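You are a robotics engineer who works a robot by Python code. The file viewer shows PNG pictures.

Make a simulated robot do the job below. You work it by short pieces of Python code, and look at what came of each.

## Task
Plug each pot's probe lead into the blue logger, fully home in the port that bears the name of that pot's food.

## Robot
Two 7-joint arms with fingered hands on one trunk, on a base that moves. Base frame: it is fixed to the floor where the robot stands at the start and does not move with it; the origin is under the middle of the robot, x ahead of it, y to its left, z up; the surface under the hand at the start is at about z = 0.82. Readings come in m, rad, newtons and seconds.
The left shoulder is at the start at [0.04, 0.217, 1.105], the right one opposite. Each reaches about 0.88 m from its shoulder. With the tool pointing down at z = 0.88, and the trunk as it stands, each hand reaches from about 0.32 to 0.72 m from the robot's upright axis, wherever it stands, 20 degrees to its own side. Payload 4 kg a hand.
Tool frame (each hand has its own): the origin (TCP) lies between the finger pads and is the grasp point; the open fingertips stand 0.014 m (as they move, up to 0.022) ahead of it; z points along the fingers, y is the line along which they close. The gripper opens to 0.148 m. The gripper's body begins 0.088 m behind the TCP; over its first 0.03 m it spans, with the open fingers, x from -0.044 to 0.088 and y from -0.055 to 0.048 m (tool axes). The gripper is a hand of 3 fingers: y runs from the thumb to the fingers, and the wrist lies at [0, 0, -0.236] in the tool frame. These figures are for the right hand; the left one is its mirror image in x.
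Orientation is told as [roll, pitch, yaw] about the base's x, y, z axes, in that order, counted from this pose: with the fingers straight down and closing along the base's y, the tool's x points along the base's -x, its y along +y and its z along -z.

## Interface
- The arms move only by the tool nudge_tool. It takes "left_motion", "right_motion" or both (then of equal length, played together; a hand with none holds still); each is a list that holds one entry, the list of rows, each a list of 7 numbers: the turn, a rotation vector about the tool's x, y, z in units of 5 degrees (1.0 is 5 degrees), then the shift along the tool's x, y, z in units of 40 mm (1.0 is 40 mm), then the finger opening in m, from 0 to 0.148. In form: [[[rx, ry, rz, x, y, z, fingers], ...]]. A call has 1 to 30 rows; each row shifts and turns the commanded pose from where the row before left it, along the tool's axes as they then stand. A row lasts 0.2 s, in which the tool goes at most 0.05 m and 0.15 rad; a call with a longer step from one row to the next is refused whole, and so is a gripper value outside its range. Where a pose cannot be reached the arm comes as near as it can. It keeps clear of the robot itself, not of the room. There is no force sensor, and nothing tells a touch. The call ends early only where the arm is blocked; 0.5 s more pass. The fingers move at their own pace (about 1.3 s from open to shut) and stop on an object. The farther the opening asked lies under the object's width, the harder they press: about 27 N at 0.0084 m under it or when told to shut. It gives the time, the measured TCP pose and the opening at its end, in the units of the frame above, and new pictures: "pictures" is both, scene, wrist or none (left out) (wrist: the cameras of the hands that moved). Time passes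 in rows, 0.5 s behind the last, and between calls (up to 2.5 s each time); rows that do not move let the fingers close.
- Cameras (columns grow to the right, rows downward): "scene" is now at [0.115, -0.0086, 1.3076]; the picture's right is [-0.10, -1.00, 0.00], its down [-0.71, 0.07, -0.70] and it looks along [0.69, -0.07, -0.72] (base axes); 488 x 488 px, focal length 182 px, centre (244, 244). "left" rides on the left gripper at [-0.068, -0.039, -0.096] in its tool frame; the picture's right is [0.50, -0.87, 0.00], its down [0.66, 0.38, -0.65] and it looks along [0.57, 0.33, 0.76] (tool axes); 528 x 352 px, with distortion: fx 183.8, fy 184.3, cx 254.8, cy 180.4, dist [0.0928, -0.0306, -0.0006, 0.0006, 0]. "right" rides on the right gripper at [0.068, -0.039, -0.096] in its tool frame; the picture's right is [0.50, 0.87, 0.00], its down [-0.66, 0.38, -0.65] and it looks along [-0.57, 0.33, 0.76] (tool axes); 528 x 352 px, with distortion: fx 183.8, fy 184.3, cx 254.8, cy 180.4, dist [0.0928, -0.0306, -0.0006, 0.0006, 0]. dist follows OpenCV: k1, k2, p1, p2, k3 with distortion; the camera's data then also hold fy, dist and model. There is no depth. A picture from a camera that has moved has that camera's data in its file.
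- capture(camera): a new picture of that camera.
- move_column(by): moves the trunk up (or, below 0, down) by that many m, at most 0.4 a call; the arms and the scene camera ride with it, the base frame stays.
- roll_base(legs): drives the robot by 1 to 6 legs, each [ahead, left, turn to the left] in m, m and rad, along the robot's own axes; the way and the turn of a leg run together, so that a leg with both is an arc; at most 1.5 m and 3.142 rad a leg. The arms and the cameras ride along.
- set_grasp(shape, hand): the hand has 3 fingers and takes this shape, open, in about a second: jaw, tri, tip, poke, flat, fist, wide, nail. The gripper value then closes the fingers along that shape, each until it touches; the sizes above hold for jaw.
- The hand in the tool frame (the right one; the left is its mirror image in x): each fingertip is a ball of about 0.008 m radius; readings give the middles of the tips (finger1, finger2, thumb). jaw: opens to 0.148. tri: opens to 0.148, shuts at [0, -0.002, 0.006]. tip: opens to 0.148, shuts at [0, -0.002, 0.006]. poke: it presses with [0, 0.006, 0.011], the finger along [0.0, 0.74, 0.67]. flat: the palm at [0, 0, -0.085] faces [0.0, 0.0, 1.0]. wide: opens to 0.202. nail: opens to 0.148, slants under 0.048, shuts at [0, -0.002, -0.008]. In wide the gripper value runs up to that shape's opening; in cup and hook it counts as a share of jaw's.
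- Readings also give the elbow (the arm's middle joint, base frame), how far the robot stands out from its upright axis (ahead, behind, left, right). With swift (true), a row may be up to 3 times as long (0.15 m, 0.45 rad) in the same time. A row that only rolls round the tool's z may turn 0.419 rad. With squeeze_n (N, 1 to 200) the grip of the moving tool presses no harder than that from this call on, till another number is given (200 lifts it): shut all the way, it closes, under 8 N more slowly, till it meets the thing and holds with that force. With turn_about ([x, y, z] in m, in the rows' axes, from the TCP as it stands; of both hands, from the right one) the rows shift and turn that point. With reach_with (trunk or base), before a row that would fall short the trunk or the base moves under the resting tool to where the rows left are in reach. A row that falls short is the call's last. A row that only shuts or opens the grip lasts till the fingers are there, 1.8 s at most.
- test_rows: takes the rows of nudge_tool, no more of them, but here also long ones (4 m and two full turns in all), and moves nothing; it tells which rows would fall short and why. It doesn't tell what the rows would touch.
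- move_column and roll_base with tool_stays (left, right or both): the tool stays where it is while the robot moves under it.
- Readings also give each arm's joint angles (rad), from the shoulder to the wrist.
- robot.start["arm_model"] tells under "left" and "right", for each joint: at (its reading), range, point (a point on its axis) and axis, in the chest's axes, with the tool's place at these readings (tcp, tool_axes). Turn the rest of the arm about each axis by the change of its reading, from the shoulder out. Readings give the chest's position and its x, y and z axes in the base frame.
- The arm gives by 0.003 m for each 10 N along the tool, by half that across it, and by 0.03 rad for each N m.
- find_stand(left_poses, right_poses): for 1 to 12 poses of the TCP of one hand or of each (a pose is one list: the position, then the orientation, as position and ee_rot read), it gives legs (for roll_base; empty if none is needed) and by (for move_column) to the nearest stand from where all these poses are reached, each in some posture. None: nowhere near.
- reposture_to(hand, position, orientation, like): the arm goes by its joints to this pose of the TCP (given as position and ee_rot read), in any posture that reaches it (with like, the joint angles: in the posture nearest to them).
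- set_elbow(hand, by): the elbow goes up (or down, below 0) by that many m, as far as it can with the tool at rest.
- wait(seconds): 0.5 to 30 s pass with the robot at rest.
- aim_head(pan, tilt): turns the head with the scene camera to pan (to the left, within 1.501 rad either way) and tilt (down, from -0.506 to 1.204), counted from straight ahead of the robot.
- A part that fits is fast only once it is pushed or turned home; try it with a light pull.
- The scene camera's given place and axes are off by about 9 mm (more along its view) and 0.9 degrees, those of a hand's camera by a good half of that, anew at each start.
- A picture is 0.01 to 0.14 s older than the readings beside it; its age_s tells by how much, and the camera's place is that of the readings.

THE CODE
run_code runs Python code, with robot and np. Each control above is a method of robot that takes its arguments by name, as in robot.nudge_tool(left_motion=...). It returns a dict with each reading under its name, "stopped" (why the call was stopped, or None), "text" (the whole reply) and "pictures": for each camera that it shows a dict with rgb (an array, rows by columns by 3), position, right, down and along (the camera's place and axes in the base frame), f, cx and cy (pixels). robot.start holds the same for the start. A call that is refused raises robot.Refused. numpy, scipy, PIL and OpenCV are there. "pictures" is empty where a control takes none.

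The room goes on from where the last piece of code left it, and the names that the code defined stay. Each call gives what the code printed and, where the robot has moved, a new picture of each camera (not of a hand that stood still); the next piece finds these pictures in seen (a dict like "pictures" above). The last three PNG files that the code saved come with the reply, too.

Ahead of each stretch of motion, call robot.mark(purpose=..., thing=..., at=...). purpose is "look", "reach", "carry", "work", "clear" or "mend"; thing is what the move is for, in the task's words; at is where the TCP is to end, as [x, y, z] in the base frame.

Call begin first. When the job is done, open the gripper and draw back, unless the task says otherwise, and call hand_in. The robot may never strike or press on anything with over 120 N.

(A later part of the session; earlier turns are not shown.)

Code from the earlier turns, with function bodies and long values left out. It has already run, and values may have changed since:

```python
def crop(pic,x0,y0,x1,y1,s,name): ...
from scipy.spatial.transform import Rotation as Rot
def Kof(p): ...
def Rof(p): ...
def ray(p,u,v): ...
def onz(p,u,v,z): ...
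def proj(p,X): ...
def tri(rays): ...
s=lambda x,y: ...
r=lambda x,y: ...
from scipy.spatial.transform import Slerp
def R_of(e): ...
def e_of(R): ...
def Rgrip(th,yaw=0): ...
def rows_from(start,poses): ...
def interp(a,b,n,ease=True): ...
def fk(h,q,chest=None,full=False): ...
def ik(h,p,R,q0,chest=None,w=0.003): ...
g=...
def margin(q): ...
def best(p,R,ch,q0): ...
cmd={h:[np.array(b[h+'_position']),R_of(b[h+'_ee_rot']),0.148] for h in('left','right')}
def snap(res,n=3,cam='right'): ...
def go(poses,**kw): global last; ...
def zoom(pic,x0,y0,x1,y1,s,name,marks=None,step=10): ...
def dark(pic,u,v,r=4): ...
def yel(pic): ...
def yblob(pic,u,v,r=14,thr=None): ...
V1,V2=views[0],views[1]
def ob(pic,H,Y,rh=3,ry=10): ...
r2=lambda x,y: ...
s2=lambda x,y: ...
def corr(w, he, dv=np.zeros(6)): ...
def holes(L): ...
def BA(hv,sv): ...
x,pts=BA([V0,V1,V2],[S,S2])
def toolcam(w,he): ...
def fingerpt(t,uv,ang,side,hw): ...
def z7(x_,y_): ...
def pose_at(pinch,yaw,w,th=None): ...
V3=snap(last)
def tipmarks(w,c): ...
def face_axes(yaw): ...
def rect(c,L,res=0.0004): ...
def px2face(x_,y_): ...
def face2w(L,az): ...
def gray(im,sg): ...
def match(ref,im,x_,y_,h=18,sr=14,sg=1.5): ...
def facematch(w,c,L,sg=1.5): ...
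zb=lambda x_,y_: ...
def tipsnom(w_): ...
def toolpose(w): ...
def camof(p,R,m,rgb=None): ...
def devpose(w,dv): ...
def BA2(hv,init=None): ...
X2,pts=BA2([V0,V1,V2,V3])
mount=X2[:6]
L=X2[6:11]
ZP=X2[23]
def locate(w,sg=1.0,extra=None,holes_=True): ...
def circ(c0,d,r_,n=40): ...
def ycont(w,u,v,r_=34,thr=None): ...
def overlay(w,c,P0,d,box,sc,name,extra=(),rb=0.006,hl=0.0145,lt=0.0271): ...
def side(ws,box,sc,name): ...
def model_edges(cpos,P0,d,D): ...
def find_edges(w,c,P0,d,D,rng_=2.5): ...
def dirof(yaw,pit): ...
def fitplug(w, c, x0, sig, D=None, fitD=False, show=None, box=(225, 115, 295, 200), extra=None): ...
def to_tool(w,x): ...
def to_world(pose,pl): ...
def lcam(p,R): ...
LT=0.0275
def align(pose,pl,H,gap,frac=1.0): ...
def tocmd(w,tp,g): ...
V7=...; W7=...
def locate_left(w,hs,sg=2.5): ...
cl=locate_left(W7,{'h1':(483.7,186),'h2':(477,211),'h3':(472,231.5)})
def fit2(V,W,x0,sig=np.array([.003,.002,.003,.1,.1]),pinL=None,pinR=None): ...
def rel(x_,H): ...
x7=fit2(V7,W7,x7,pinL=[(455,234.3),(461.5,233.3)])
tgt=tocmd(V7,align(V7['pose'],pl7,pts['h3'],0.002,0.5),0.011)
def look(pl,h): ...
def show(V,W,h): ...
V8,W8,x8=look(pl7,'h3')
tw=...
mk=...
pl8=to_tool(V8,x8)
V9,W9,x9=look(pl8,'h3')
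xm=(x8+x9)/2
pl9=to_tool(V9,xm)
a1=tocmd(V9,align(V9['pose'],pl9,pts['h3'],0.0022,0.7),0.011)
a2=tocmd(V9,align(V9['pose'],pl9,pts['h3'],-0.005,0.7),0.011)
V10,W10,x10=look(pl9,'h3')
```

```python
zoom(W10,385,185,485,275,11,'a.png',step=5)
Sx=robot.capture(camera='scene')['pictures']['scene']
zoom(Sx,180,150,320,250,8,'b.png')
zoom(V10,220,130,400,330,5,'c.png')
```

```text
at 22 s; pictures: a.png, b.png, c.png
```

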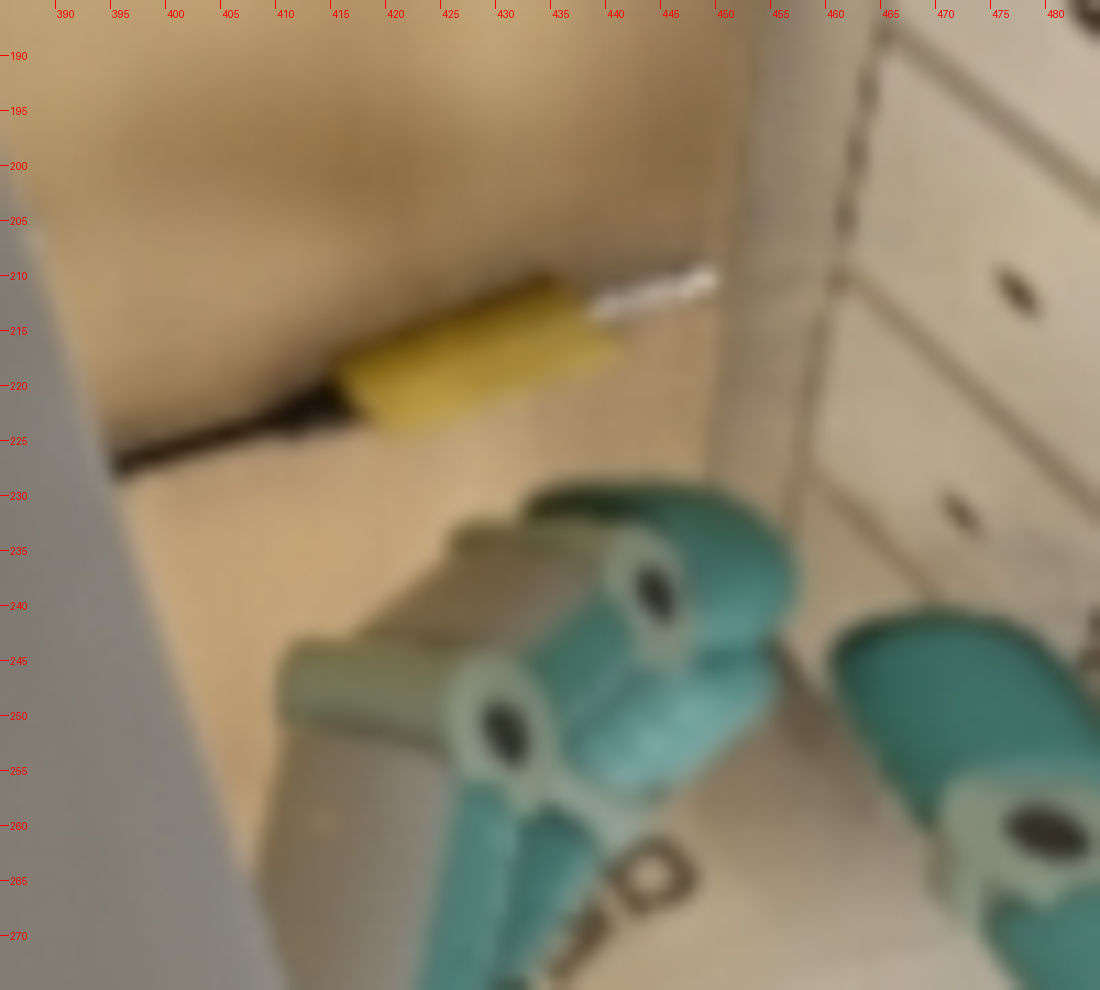

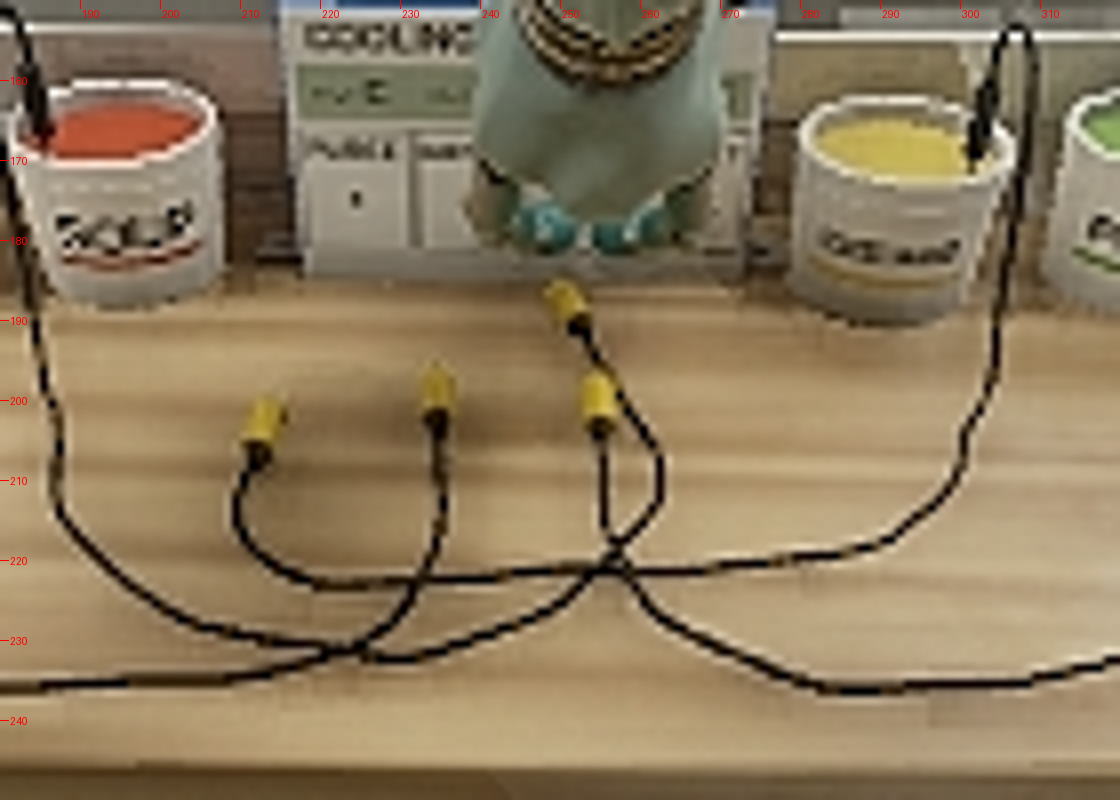

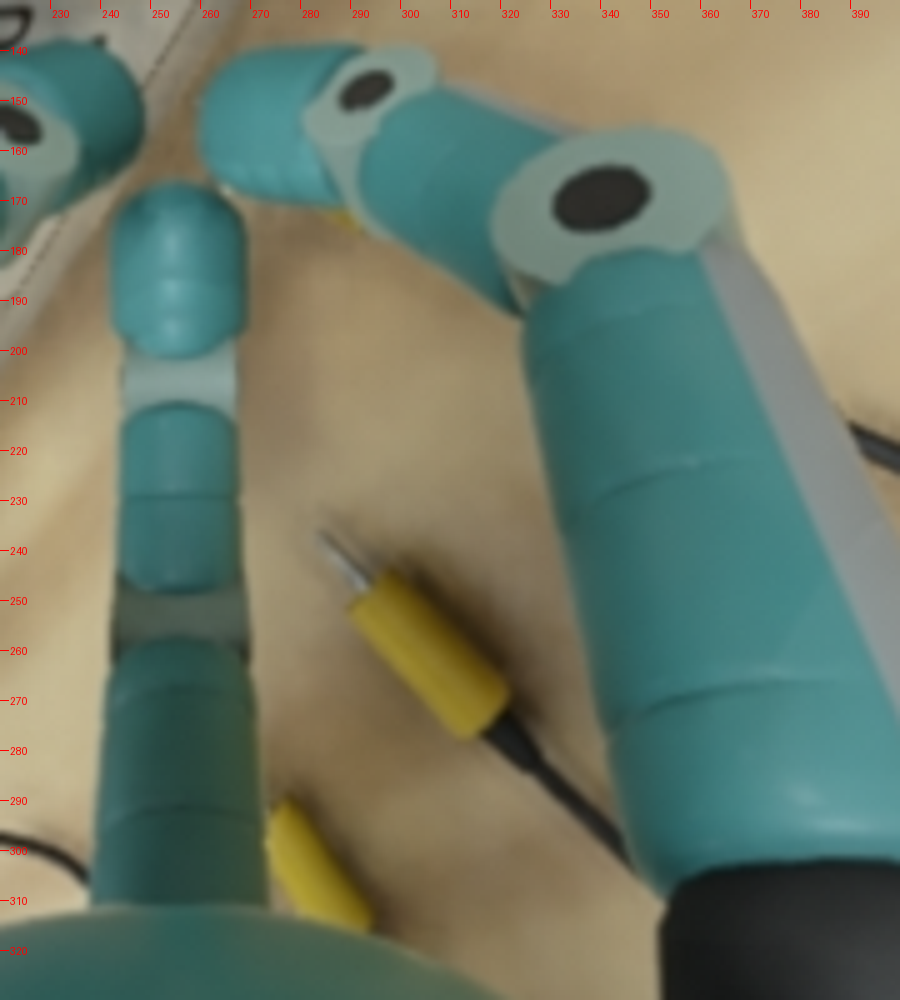

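```python
T=onz(cl,449.5,209.8,ZP);B=onz(cl,427.8,216.8,ZP);S_=onz(cl,409,223.3,ZP);print(T,B,S_,onz(V10['cam'],264,167,ZP),tri([ray(cl,449.5,209.8),ray(V10['cam'],264,167)]))
d=T-S_;print(np.degrees(np.arctan2(d[1],d[0])))
xa,_=fitplug(W10,cl,np.r_[B,np.arctan2(d[1],d[0]),0],np.array([.005,.005,1e-4,.2,.002]))
xb,_=fitplug(V10,V10['cam'],np.r_[pts['p3'],X2[19],0],np.array([.005,.005,1e-4,.2,.002]));print(pts['p3'],np.degrees(X2[19]))
TH=44;CP=np.array([0,0.0075,0.006])
def grasp_pose(xp,dz,w,back=0.0075):
    return pose_at(np.r_[xp[:2]-dirof(xp[3],0)[:2]*back,ZP+dz],np.degrees(xp[3]),w)
def offs(w): return w['pose'][0]-w['cmd'][0],w['pose'][1]@w['cmd'][1].T
g=grasp_pose(xa,0.018,0.026);tgt=tocmd(V10,g[:2],0.026)
mid=[cmd['right'][0]-face_axes(L[3])[0]*0.010+[0,0,-0.003],Slerp([0,1],Rot.from_matrix([cmd['right'][1],tgt[1]]))(0.25).as_matrix(),0.014]
print(cmd['right'][0],tgt[0])
A=np.array(face_axes(L[3]))
for q in(mid,tgt): print('tips vs face',((q[0]+tipsnom(q[2])@q[1].T-pts['h3'])@A.T*1e3).round(1).tolist())
print(robot.test_rows(right_motion=[rows_from(cmd['right'],[mid,tgt])])['text'])
```

```text
[ 0.659  -0.0745  0.8275] [ 0.6325 -0.0765  0.8275] [ 0.6075 -0.0799  0.8275] [ 0.6448 -0.0634  0.8275] (array([ 0.6497, -0.0637,  0.8313]), [np.float64(0.006010014265543224), np.float64(0.006010014265543472)])
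5.970814704269628
n 52 rms 0.42 P [ 0.6311 -0.0785  0.8275] yaw,pitch [ 2.69 -0.  ] 
Traceback (most recent call last):
  File "code30", line 5, in <module>
    xb,_=fitplug(V10,V10['cam'],np.r_[pts['p3'],X2[19],0],np.array([.005,.005,1e-4,.2,.002]));print(pts['p3'],np.degrees(X2[19]))
         ~~~~~~~^^^^^^^^^^^^^^^^^^^^^^^^^^^^^^^^^^^^^^^^^^^^^^^^^^^^^^^^^^^^^^^^^^^^^^^^^^^^^
  File "code21", line 39, in fitplug
    s_=least_squares(f,np.r_[x,D] if fitD else x,x_scale=1e-3,loss='soft_l1');x=s_.x[:5]
  File "code21", line 35, in f
    r_=[((proj(c,X[I])-Q)*NN).sum(1)/0.3,(z[:5]-x0)/sig]
          ~~~~^^^^^^^^
  File "code2", line 16, in proj
    return uv[:,0]
           ~~^^^^^
TypeError: 'NoneType' object is not subscriptable
at 22 s; pictures: none, as the robot has not moved
```

```python
c10=V10['cam']
print('p3 now',onz(c10,305,260,ZP),onz(c10,283,236,ZP),onz(c10,326,282,ZP),'old',pts['p3'],proj(c10,pts['p3']))
print('p2 now',onz(c10,285,305,ZP),pts['p2'],proj(c10,pts['p2']))
cs=corr(Sx,x[6:12])
for nm,uv in[('p1',(212.5,202.7)),('p2',(234,199)),('p3',(254.3,200)),('p4',(250.2,187.3)),('p4 rear',(252,190.5)),('cable',(254.7,195)),('cable',(261.5,206))]: print(nm,onz(cs,*uv,ZP))
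print(proj(c10,np.array([xa[:3]+dirof(*xa[3:])*t for t in(LT,.014,0,-.014,-.024)])))
overlay(V10,c10,xa[:3],dirof(*xa[3:]),(240,135,330,205),12,'a.png',rb=.0062,hl=.0141,lt=LT)
overlay(W10,cl,xa[:3],dirof(*xa[3:]),(395,200,460,240),16,'b.png',rb=.0062,hl=.0141,lt=LT)
```

```text
p3 now [ 0.5622 -0.0191  0.8275] [ 0.5901 -0.0202  0.8275] [ 0.539  -0.0189  0.8275] old [ 0.5532 -0.0829  0.8275] [[367.6259 227.5861]]
p2 now [0.5423 0.0448 0.8275] [ 0.5623 -0.0197  0.8275] [[305.2869 259.5828]]
p1 [0.543  0.0477 0.8275]
p2 [ 0.5598 -0.0193  0.8275]
p3 [ 0.55   -0.0829  0.8275]
p4 [ 0.6311 -0.0783  0.8275]
p4 rear [ 0.6091 -0.0821  0.8275]
cable [ 0.5797 -0.0878  0.8275]
cable [ 0.5154 -0.1007  0.8275]
[[260.5519 146.2154]
 [271.3119 154.6551]
 [283.1155 163.8668]
 [295.6802 173.6198]
 [305.1902 180.9676]]
at 22 s; pictures: a.png, b.png
```

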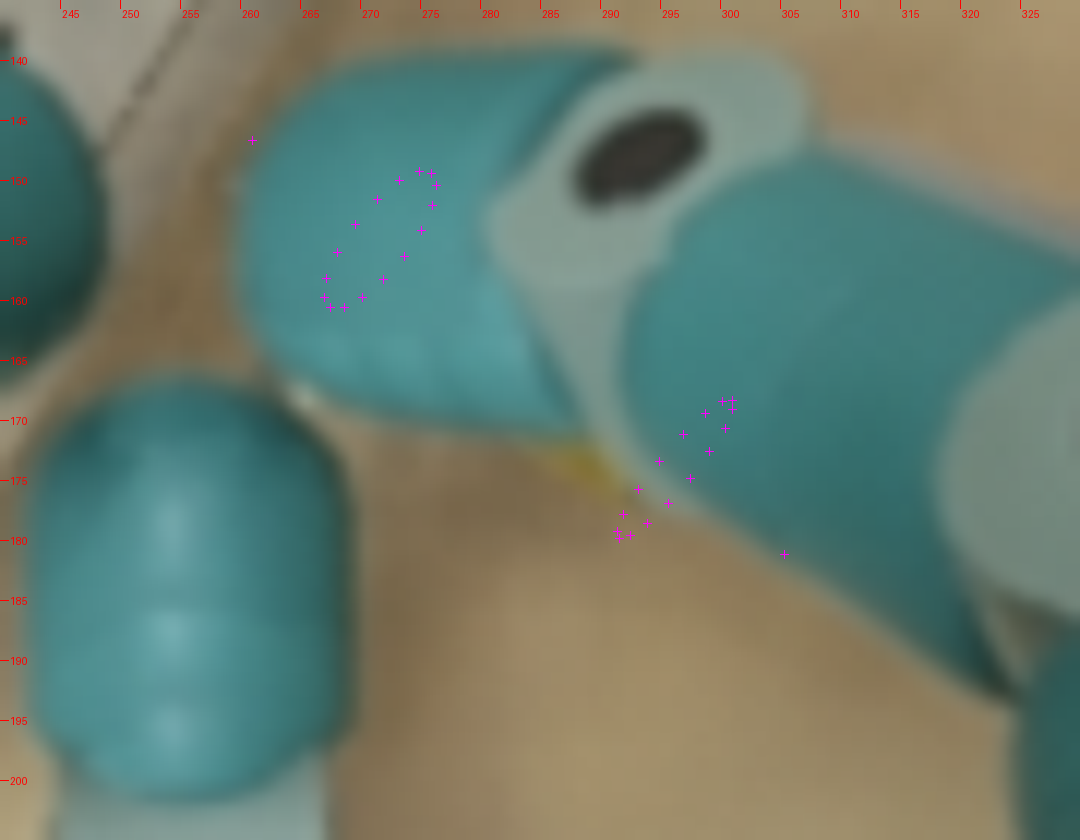

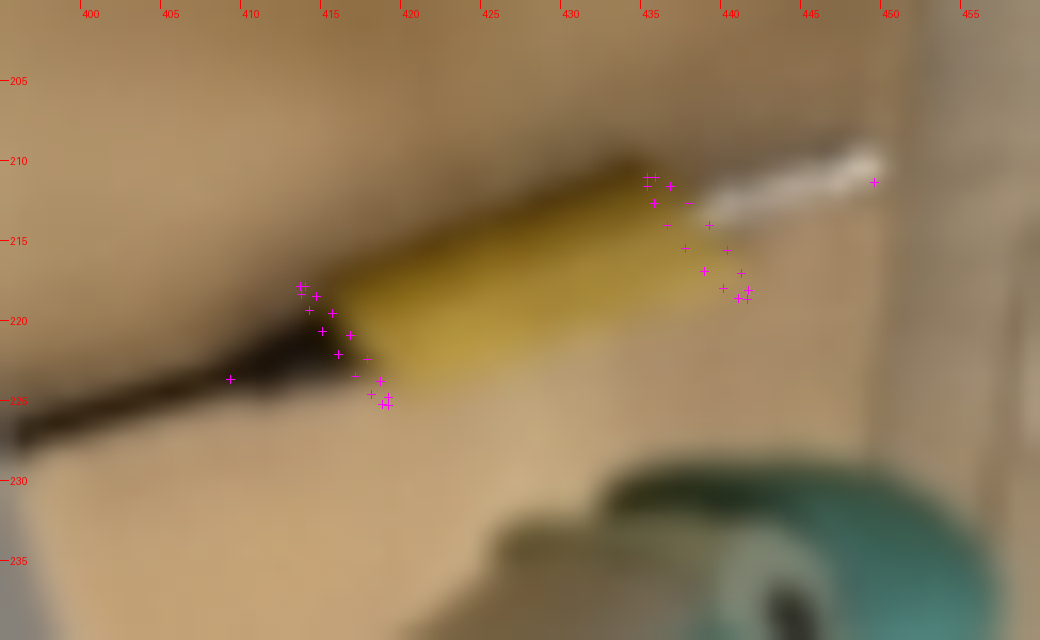

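```python
TH=44;CP=np.array([0,0.0075,0.006])
def grasp_pose(xp,dz,w,back=0.0075):
    return pose_at(np.r_[xp[:2]-dirof(xp[3],0)[:2]*back,ZP+dz],np.degrees(xp[3]),w)
xa=np.array([0.632,-0.0772,ZP,np.radians(6),0])
g=grasp_pose(xa,0.008,0.026);tgt=tocmd(V10,g[:2],0.026)
mid=[cmd['right'][0]*0.35+tgt[0]*0.65+[0,0,0.011],Slerp([0,1],Rot.from_matrix([cmd['right'][1],tgt[1]]))(0.7).as_matrix(),0.026]
print(cmd['right'][0],mid[0],tgt[0])
A=np.array(face_axes(L[3]))
ps=interp(cmd['right'],mid,3,False)+interp(mid,tgt,3,False)
for q in ps: print('tips vs face',((q[0]+tipsnom(q[2])@q[1].T-pts['h3'])@A.T*1e3).round(1).tolist())
robot.mark(purpose='mend',thing="soup pot's probe lead plug, fallen before the logger",at=[float(a) for a in tgt[0]])
go(ps)
V11=snap(last);c=locate(V11)
x11,_=fitplug(V11,c,xa,np.array([.005,.005,1e-4,.2,.002]))
side([V11],(215,115,300,200),12,'a.png')
```

```text
[ 0.635  -0.0827  0.8723] [ 0.6301 -0.0786  0.8654] [ 0.6275 -0.0763  0.8447]
tips vs face [[-30.8, -12.9, 0.3], [-31.8, 14.8, 0.4], [-13.6, 1.5, 16.6]]
tips vs face [[-32.5, -13.9, -2.9], [-35.2, 18.0, -2.8], [-13.6, 3.6, 16.1]]
tips vs face [[-34.1, -15.0, -6.1], [-38.7, 21.1, -5.9], [-13.7, 5.9, 15.6]]
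tips vs face [[-34.6, -14.3, -13.0], [-39.9, 21.7, -12.8], [-14.7, 6.9, 8.8]]
tips vs face [[-35.2, -13.6, -19.9], [-41.2, 22.2, -19.7], [-15.7, 8.0, 2.0]]
tips vs face [[-35.7, -13.0, -26.8], [-42.4, 22.8, -26.7], [-16.7, 9.0, -4.9]]
stopped None p [ 0.6265 -0.0776  0.8454] err mm [-1.  -1.3  0.7] rot err deg [-0.3   0.3  -0.26]
w 0.026 tips [[0.0179, 0.01, 0.0066], [-0.019, 0.01, 0.0059], [0.0003, -0.0213, 0.0061]] q [1.834, 0.407, -1.714, 1.562, -2.426, 1.398, 0.787] chest [-0.057, 0.0004, 0.9322]
12 rms px 0.14 dv [-0.7 -0.4 -0.2  0.9 -0.   0.8] true-cmd [-1.  -1.3  0.2] [-0.26  0.29 -0.19]
n 40 rms 0.17 P [ 0.6314 -0.0793  0.8275] yaw,pitch [11.33  0.01]
at 24 s; pictures: scene, right, t.png, a.png
```

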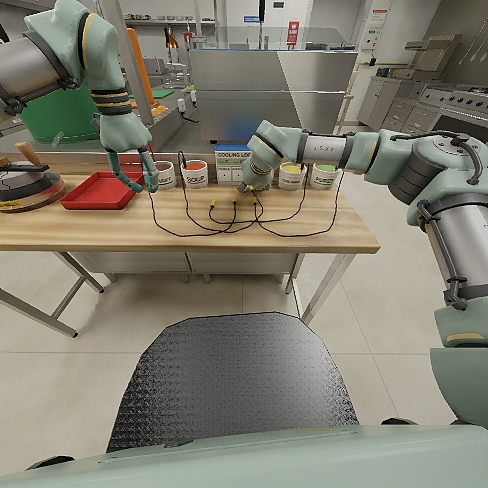

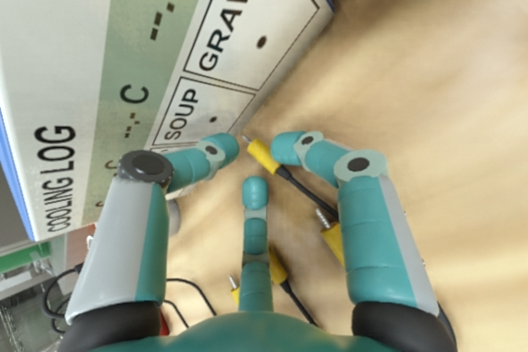

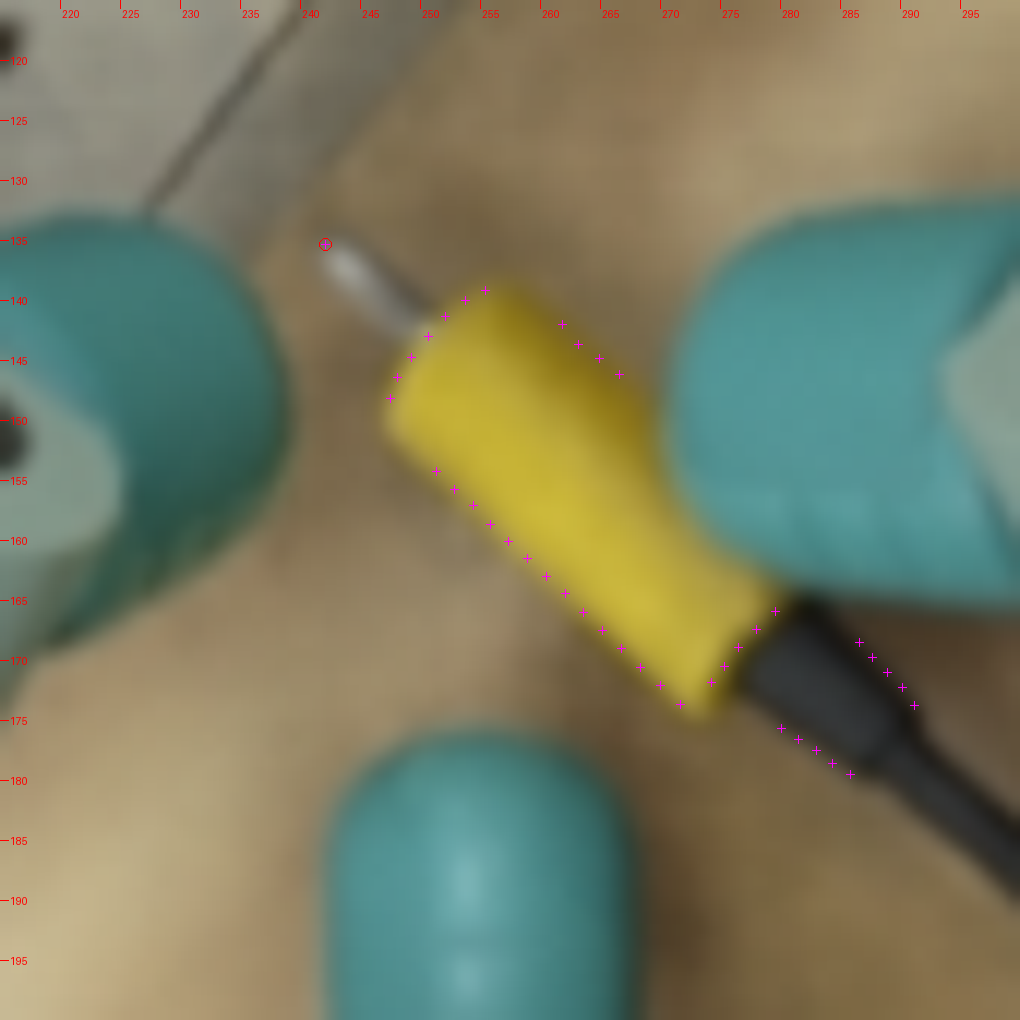

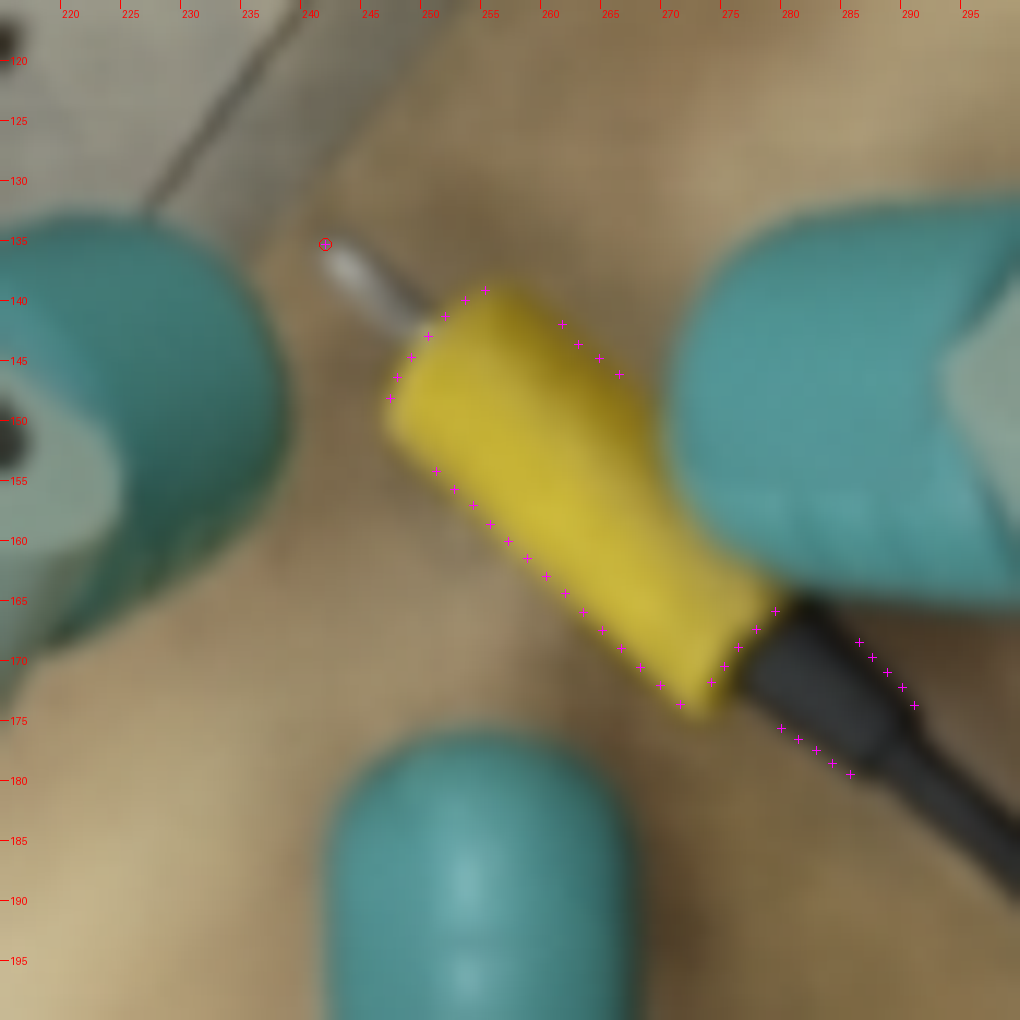

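```python
tc=camof(np.zeros(3),np.eye(3),mount)
for nm,V,f1d,f1p,thd,thp in[('w.04',V2,(318.5,136),(371.5,161.5),(201,146),(131,162)),('w.026',V3,(307,140.5),(357,164.5),(211.5,150.3),(145,164.5)),('w.011',V7,(295,146),(342,169),(223,155),(160,170))]:
    D=fingerpt(tc,dark(V,*(np.array(f1d)-.5),8)+.5,30,1,.0095);Pp=fingerpt(tc,f1p,30,1,.011);Dt=fingerpt(tc,thd,-90,-1,.0095);Pt=fingerpt(tc,thp,-90,-1,.013)
    rt=float(nm[1:])/2+.008
    print(nm,'f1 DIP',D,'PIP',Pp,'thumb DIP',Dt,'PIP',Pt)
    for th in(36,40,44,48):
        s_,c_=np.sin(np.radians(th)),np.cos(np.radians(th))
        h=lambda q:(-(q[0]-rt)/2*s_-(q[1]-.006)*c_)*1e3
        fw=lambda q:((q[0]+rt/2)*c_+(q[1]-.006)*s_)*1e3
        print('   th',th,'DIP,PIP above tip',round(h(D),1),round(h(Pp),1),' thumb fwd tip,DIP,PIP',round(fw((rt,.006))+8,1),round(fw(Dt)+9,1),round(fw(Pt)+12,1))
W11=snap(last,n=4,cam='left');zoom(W11,385,185,485,275,11,'a.png',step=5)
```

```text
w.04 f1 DIP [ 0.0428 -0.0134] PIP [ 0.0535 -0.045 ] thumb DIP [ 0.0367 -0.0171] PIP [ 0.0547 -0.0477]
   th 36 DIP,PIP above tip 11.3 33.8  thumb fwd tip,DIP,PIP 42.0 36.5 36.0
   th 40 DIP,PIP above tip 10.1 30.9  thumb fwd tip,DIP,PIP 40.2 33.0 30.1
   th 44 DIP,PIP above tip 8.8 27.8  thumb fwd tip,DIP,PIP 38.2 29.4 24.1
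   th 48 DIP,PIP above tip 7.5 24.6  thumb fwd tip,DIP,PIP 36.1 25.8 18.0
w.026 f1 DIP [ 0.037  -0.0122] PIP [ 0.0493 -0.0438] thumb DIP [ 0.0313 -0.0167] PIP [ 0.051  -0.0465]
   th 36 DIP,PIP above tip 10.1 32.0  thumb fwd tip,DIP,PIP 33.5 29.4 30.8
   th 40 DIP,PIP above tip 8.8 29.1  thumb fwd tip,DIP,PIP 32.1 26.4 25.3
   th 44 DIP,PIP above tip 7.6 26.0  thumb fwd tip,DIP,PIP 30.7 23.3 19.7
   th 48 DIP,PIP above tip 6.3 22.8  thumb fwd tip,DIP,PIP 29.1 20.1 14.1
w.011 f1 DIP [ 0.0304 -0.0117] PIP [ 0.0443 -0.0432] thumb DIP [ 0.025  -0.0163] PIP [ 0.0462 -0.0465]
   th 36 DIP,PIP above tip 9.3 30.7  thumb fwd tip,DIP,PIP 24.4 21.6 24.0
   th 40 DIP,PIP above tip 8.1 27.8  thumb fwd tip,DIP,PIP 23.5 19.0 18.8
   th 44 DIP,PIP above tip 6.9 24.7  thumb fwd tip,DIP,PIP 22.6 16.3 13.6
   th 48 DIP,PIP above tip 5.6 21.4  thumb fwd tip,DIP,PIP 21.5 13.7 8.4
at 24 s; pictures: a.png
```

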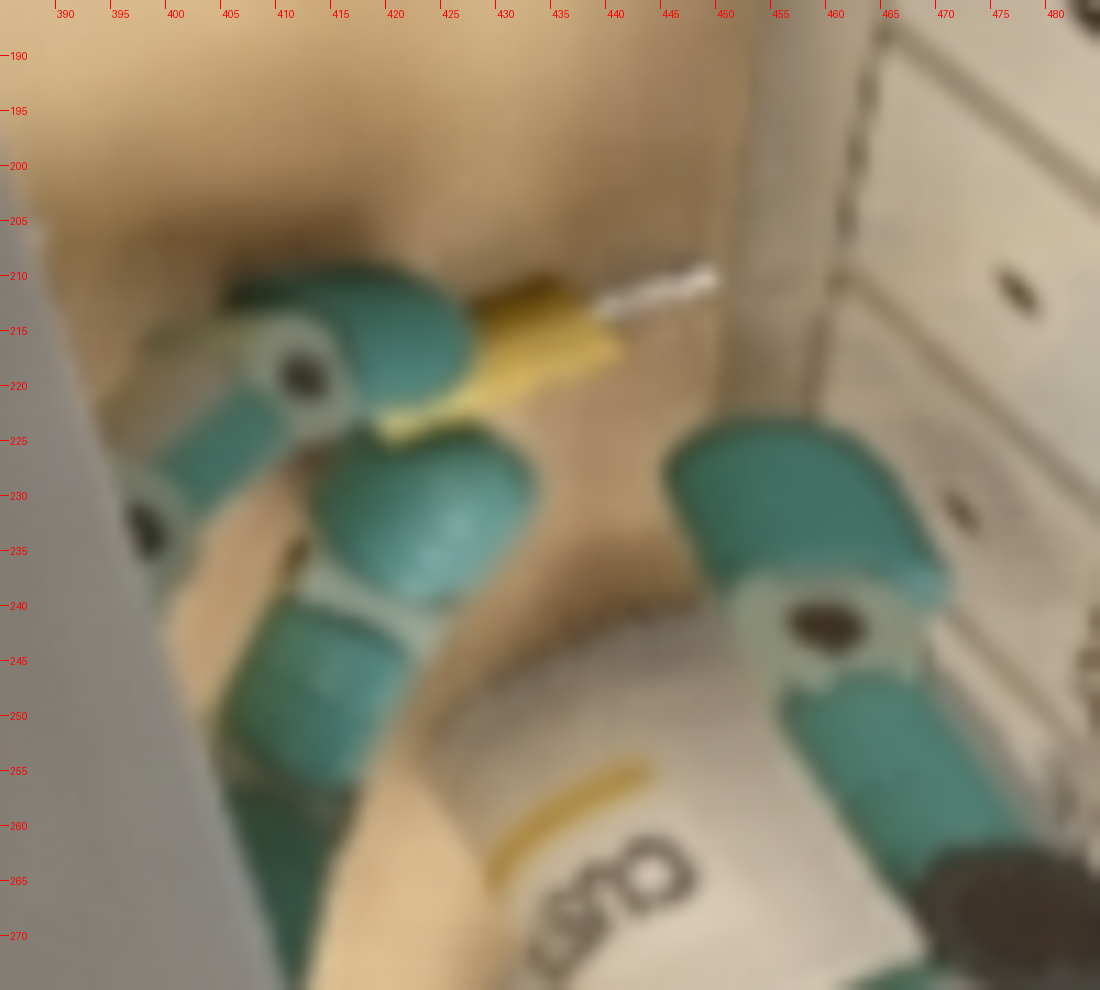

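```python
ZP=0.8265
xa=np.array([0.6318,-0.0786,ZP,np.radians(10),0])
g=grasp_pose(xa,0.001,0.021);tgt=tocmd(V11,g[:2],0.021)
robot.mark(purpose='mend',thing="soup pot's probe lead plug, fallen before the logger",at=[float(a) for a in tgt[0]])
ps=interp(cmd['right'],tgt,3)
for q in ps: q[2]=0.021
go(ps)
V12=snap(last);c=locate(V12)
x12,_=fitplug(V12,c,xa,np.array([.005,.005,1e-4,.2,.02]))
def tipsrel(V,x_,tips=None):
    tw=V['pose'][0]+(V['tips'] if tips is None else tips)@V['pose'][1].T;d=dirof(*x_[3:]);lf=np.cross([0,0,1],d);lf/=np.linalg.norm(lf);up=np.cross(d,lf)
    print('tips in plug frame (fwd,left,up) mm',((tw-x_[:3])@np.array([d,lf,up]).T*1e3).round(1).tolist(),'z',tw[:,2])
tipsrel(V12,x12);tipsrel(V12,x12,tipsnom(.021))
zoom(V12,215,115,300,200,10,'a.png',V12['mk'],step=5)
W12=snap(last,n=4,cam='left');zoom(W12,385,185,485,255,10,'b.png',step=5)
```

```text
stopped None p [ 0.6263 -0.0799  0.8378] err mm [-0.4 -1.5  1. ] rot err deg [-0.14  0.25 -0.2 ]
w 0.0203 tips [[0.0149, 0.0077, 0.0049], [-0.0154, 0.008, 0.0054], [-0.0002, -0.0171, 0.0054]] q [1.808, 0.445, -1.696, 1.585, -2.41, 1.333, 0.74] chest [-0.0572, 0.0003, 0.9322]
13 rms px 0.19 dv [-0.4 -0.6  1.2  0.9  0.3  0.3] true-cmd [-0.7 -1.6  1.6] [-0.05  0.23 -0.13]
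n 34 rms 0.19 P [ 0.6317 -0.0783  0.8265] yaw,pitch [10.95  0.68] 
tips in plug frame (fwd,left,up) mm [[-8.3, -15.5, 3.1], [-7.7, 14.8, 2.6], [10.3, -0.7, 19.8]] z [0.8295 0.829  0.8464]
tips in plug frame (fwd,left,up) mm [[-8.7, -16.6, 1.2], [-8.2, 15.5, 1.3], [11.7, -0.9, 20.3]] z [0.8276 0.8277 0.847 ]
at 25 s; pictures: scene, right, a.png, b.png
```

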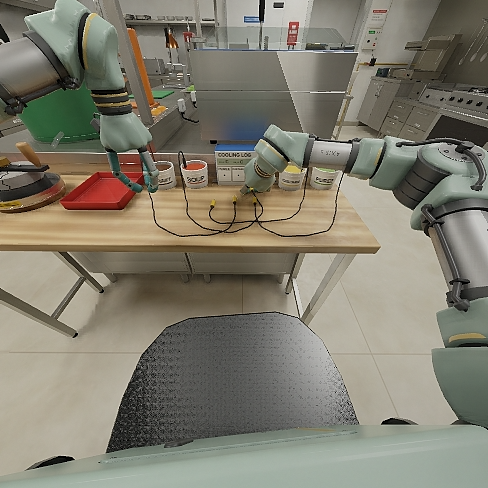

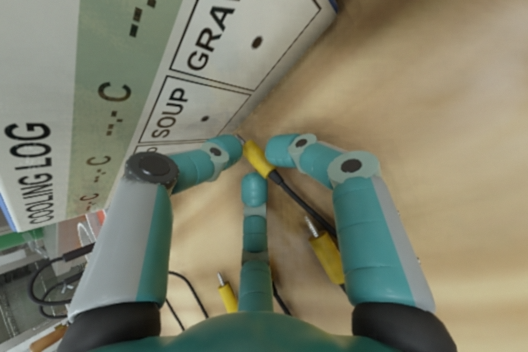

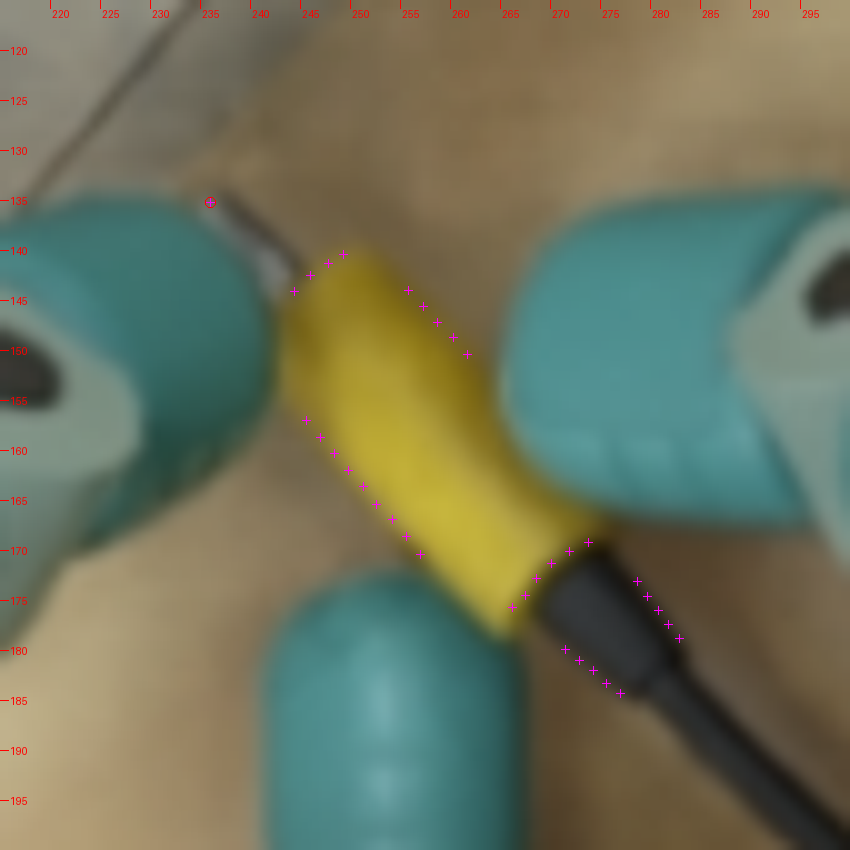

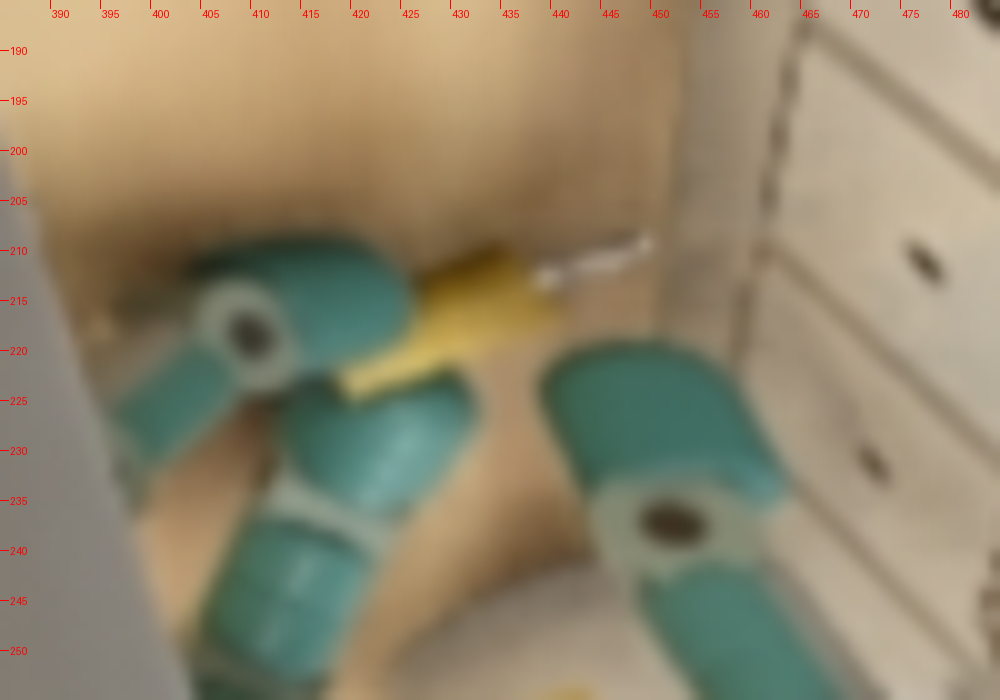

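```python
pl12=to_tool(V12,x12);print(pl12)
upv=V12['pose'][1].T@np.array([0,0,1.])
plp=(pl12[0]-upv*0.0003+pl12[1]*0.0008,pl12[1])
def tocmd0(tp,g,dp=np.array([-0.0012,-0.0011,0.0002]),dr=(-0.22,0.05,-0.12)):
    return [tp[0]-dp,Rot.from_rotvec(np.radians(dr)).as_matrix().T@tp[1],g]
G=0.012
p0,Rc,_=cmd['right']
tgt=tocmd0(align(V12['pose'],plp,pts['h3'],0.006),G)
up1=[p0+[0,0,0.005],Rc,G];up2=[p0+[-0.001,0,0.013],Rc,G]
ps=[[p0,Rc,G],[p0,Rc,G],up1,up2]+interp(up2,tgt,5)
for q in ps: print(((q[0]+q[1]@(plp[0]+plp[1]*LT)-pts['h3'])@A.T*1e3).round(1))
robot.mark(purpose='carry',thing="soup pot's probe lead plug to the SOUP port",at=[float(a) for a in tgt[0]])
go(ps,squeeze_n=6)
V13,W13,x13=look(plp,'h3');tipsrel(V13,x13)
```

```text
(array([-0.0007,  0.004 ,  0.0127]), array([-0.0155, -0.7262,  0.6873]))
[ -3.5  13.2 -34.7]
[ -3.5  13.2 -34.7]
[ -3.5  13.2 -29.7]
[ -4.5  13.1 -21.7]
[ -4.4  11.3 -18.4]
[ -4.3   8.7 -13.6]
[-4.4  5.8 -8.3]
[-4.7  3.1 -3.4]
[-4.9  1.3 -0.2]
stopped None p [ 0.6217 -0.0822  0.8707] err mm [-2.1 -1.2 -1.2] rot err deg [-0.28 -0.01 -0.12]
w 0.0158 tips [[0.0138, 0.005, 0.0034], [-0.012, 0.0047, 0.0039], [-0.0003, -0.0111, 0.0041]] q [1.908, 0.337, -1.744, 1.517, -2.452, 1.562, 0.897] chest [-0.0569, 0.0005, 0.9322]
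11 rms px 0.13 dv [ 0.  -0.5 -0.1  0.1  0.1  0.1] true-cmd [-1.1 -1.2 -0.8] [-0.23  0.   -0.06]
left drift [-0.07 -0.03] [-0.14  0.03]
n [21, 2] rms 0.47 P [ 0.6294 -0.0828  0.8627] yaw,pitch [-5.3  0.9]
tip (in,left,up) mm [-5.8 -1.3  3.3]  body front [-19.2  -1.1   3.1] yaw err -0.9 pitch 0.9
tips in plug frame (fwd,left,up) mm [[-8.0, -13.8, 2.5], [-7.5, 12.1, 2.5], [4.3, 0.3, 13.0]] z [0.8651 0.8651 0.8757]
at 28 s; pictures: scene, right, a.png
```

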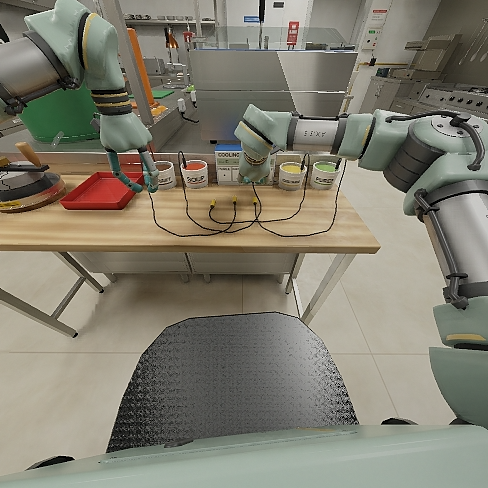

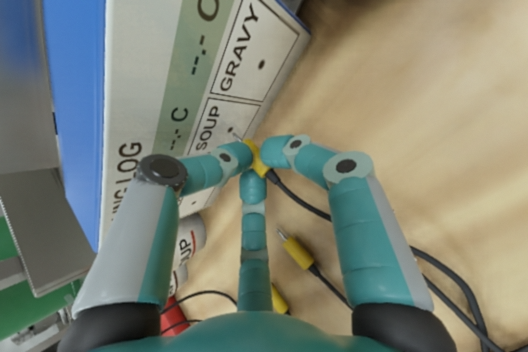

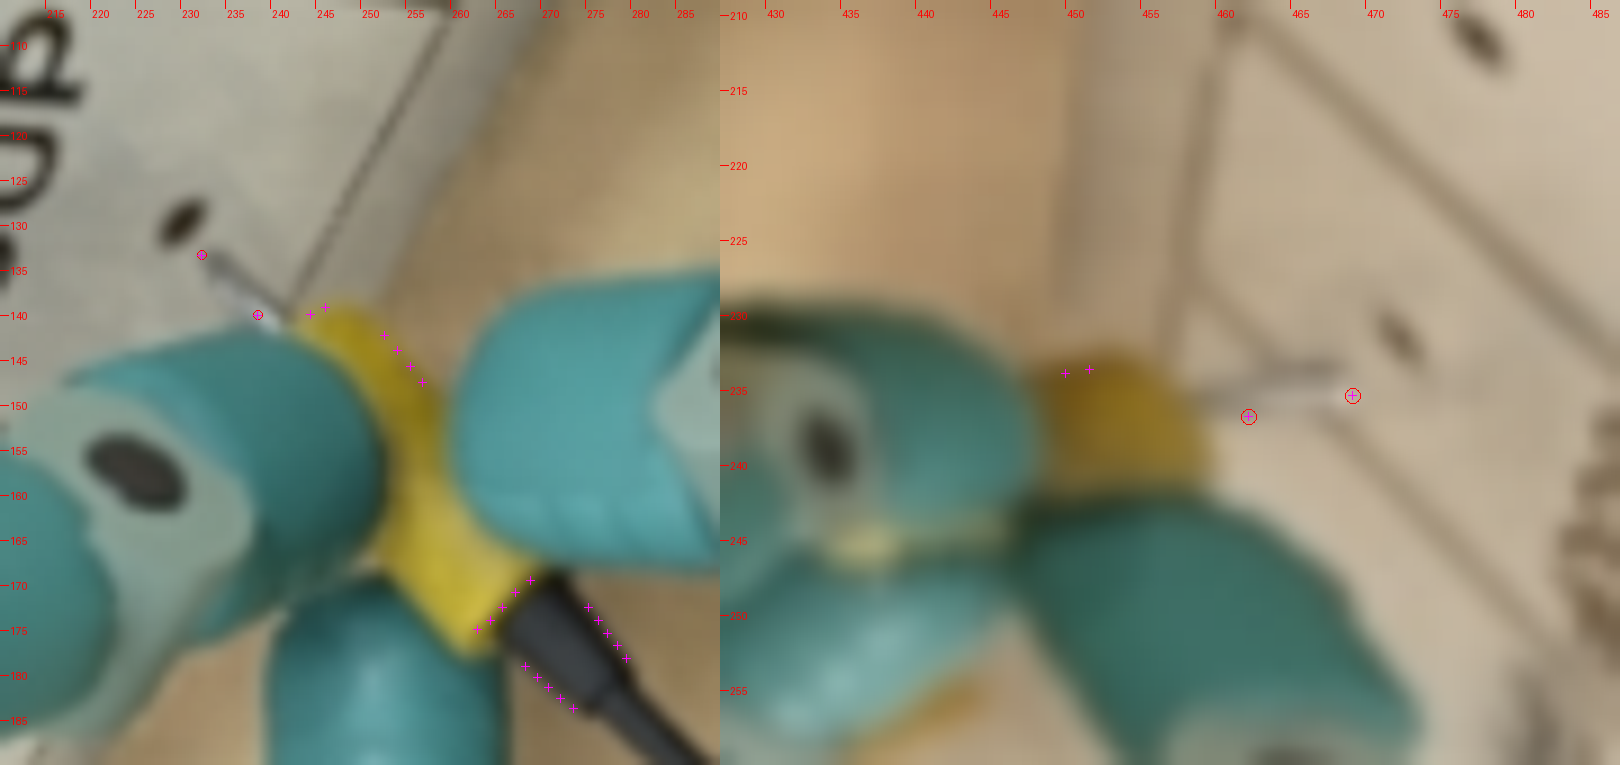

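```python
def fit3(V,W,x0,pinL,pinR=None,sig=np.array([.003,.003,.003,.1,.1])):
    W2=dict(W);W2['rgb']=np.full_like(W['rgb'],128)
    x_=fit2(V,W2,x0,sig=sig,pinL=pinL,pinR=pinR);W['mk']=W2['mk'];return x_
x13=fit3(V13,W13,x13,pinL=[(453,237.3),(461,235.6),(467,234.5)],pinR=[(234,134.5),(239,139.3)]);rel(x13,pts['h3']);tipsrel(V13,x13)
show(V13,W13,'h3')
zoom(W13,440,222,480,250,28,'b.png',step=2)
```

```text
n [21, 0] rms 0.57 P [ 0.6303 -0.0819  0.8609] yaw,pitch [-6.3  1.9]
tip (in,left,up) mm [-5.  -0.8  2. ]  body front [-18.3  -0.4   1.6] yaw err -1.8 pitch 1.9
tips in plug frame (fwd,left,up) mm [[-8.5, -14.9, 4.5], [-8.4, 10.9, 4.4], [3.8, -0.6, 14.7]] z [0.8651 0.8651 0.8757]
at 28 s; pictures: a.png, b.png
```

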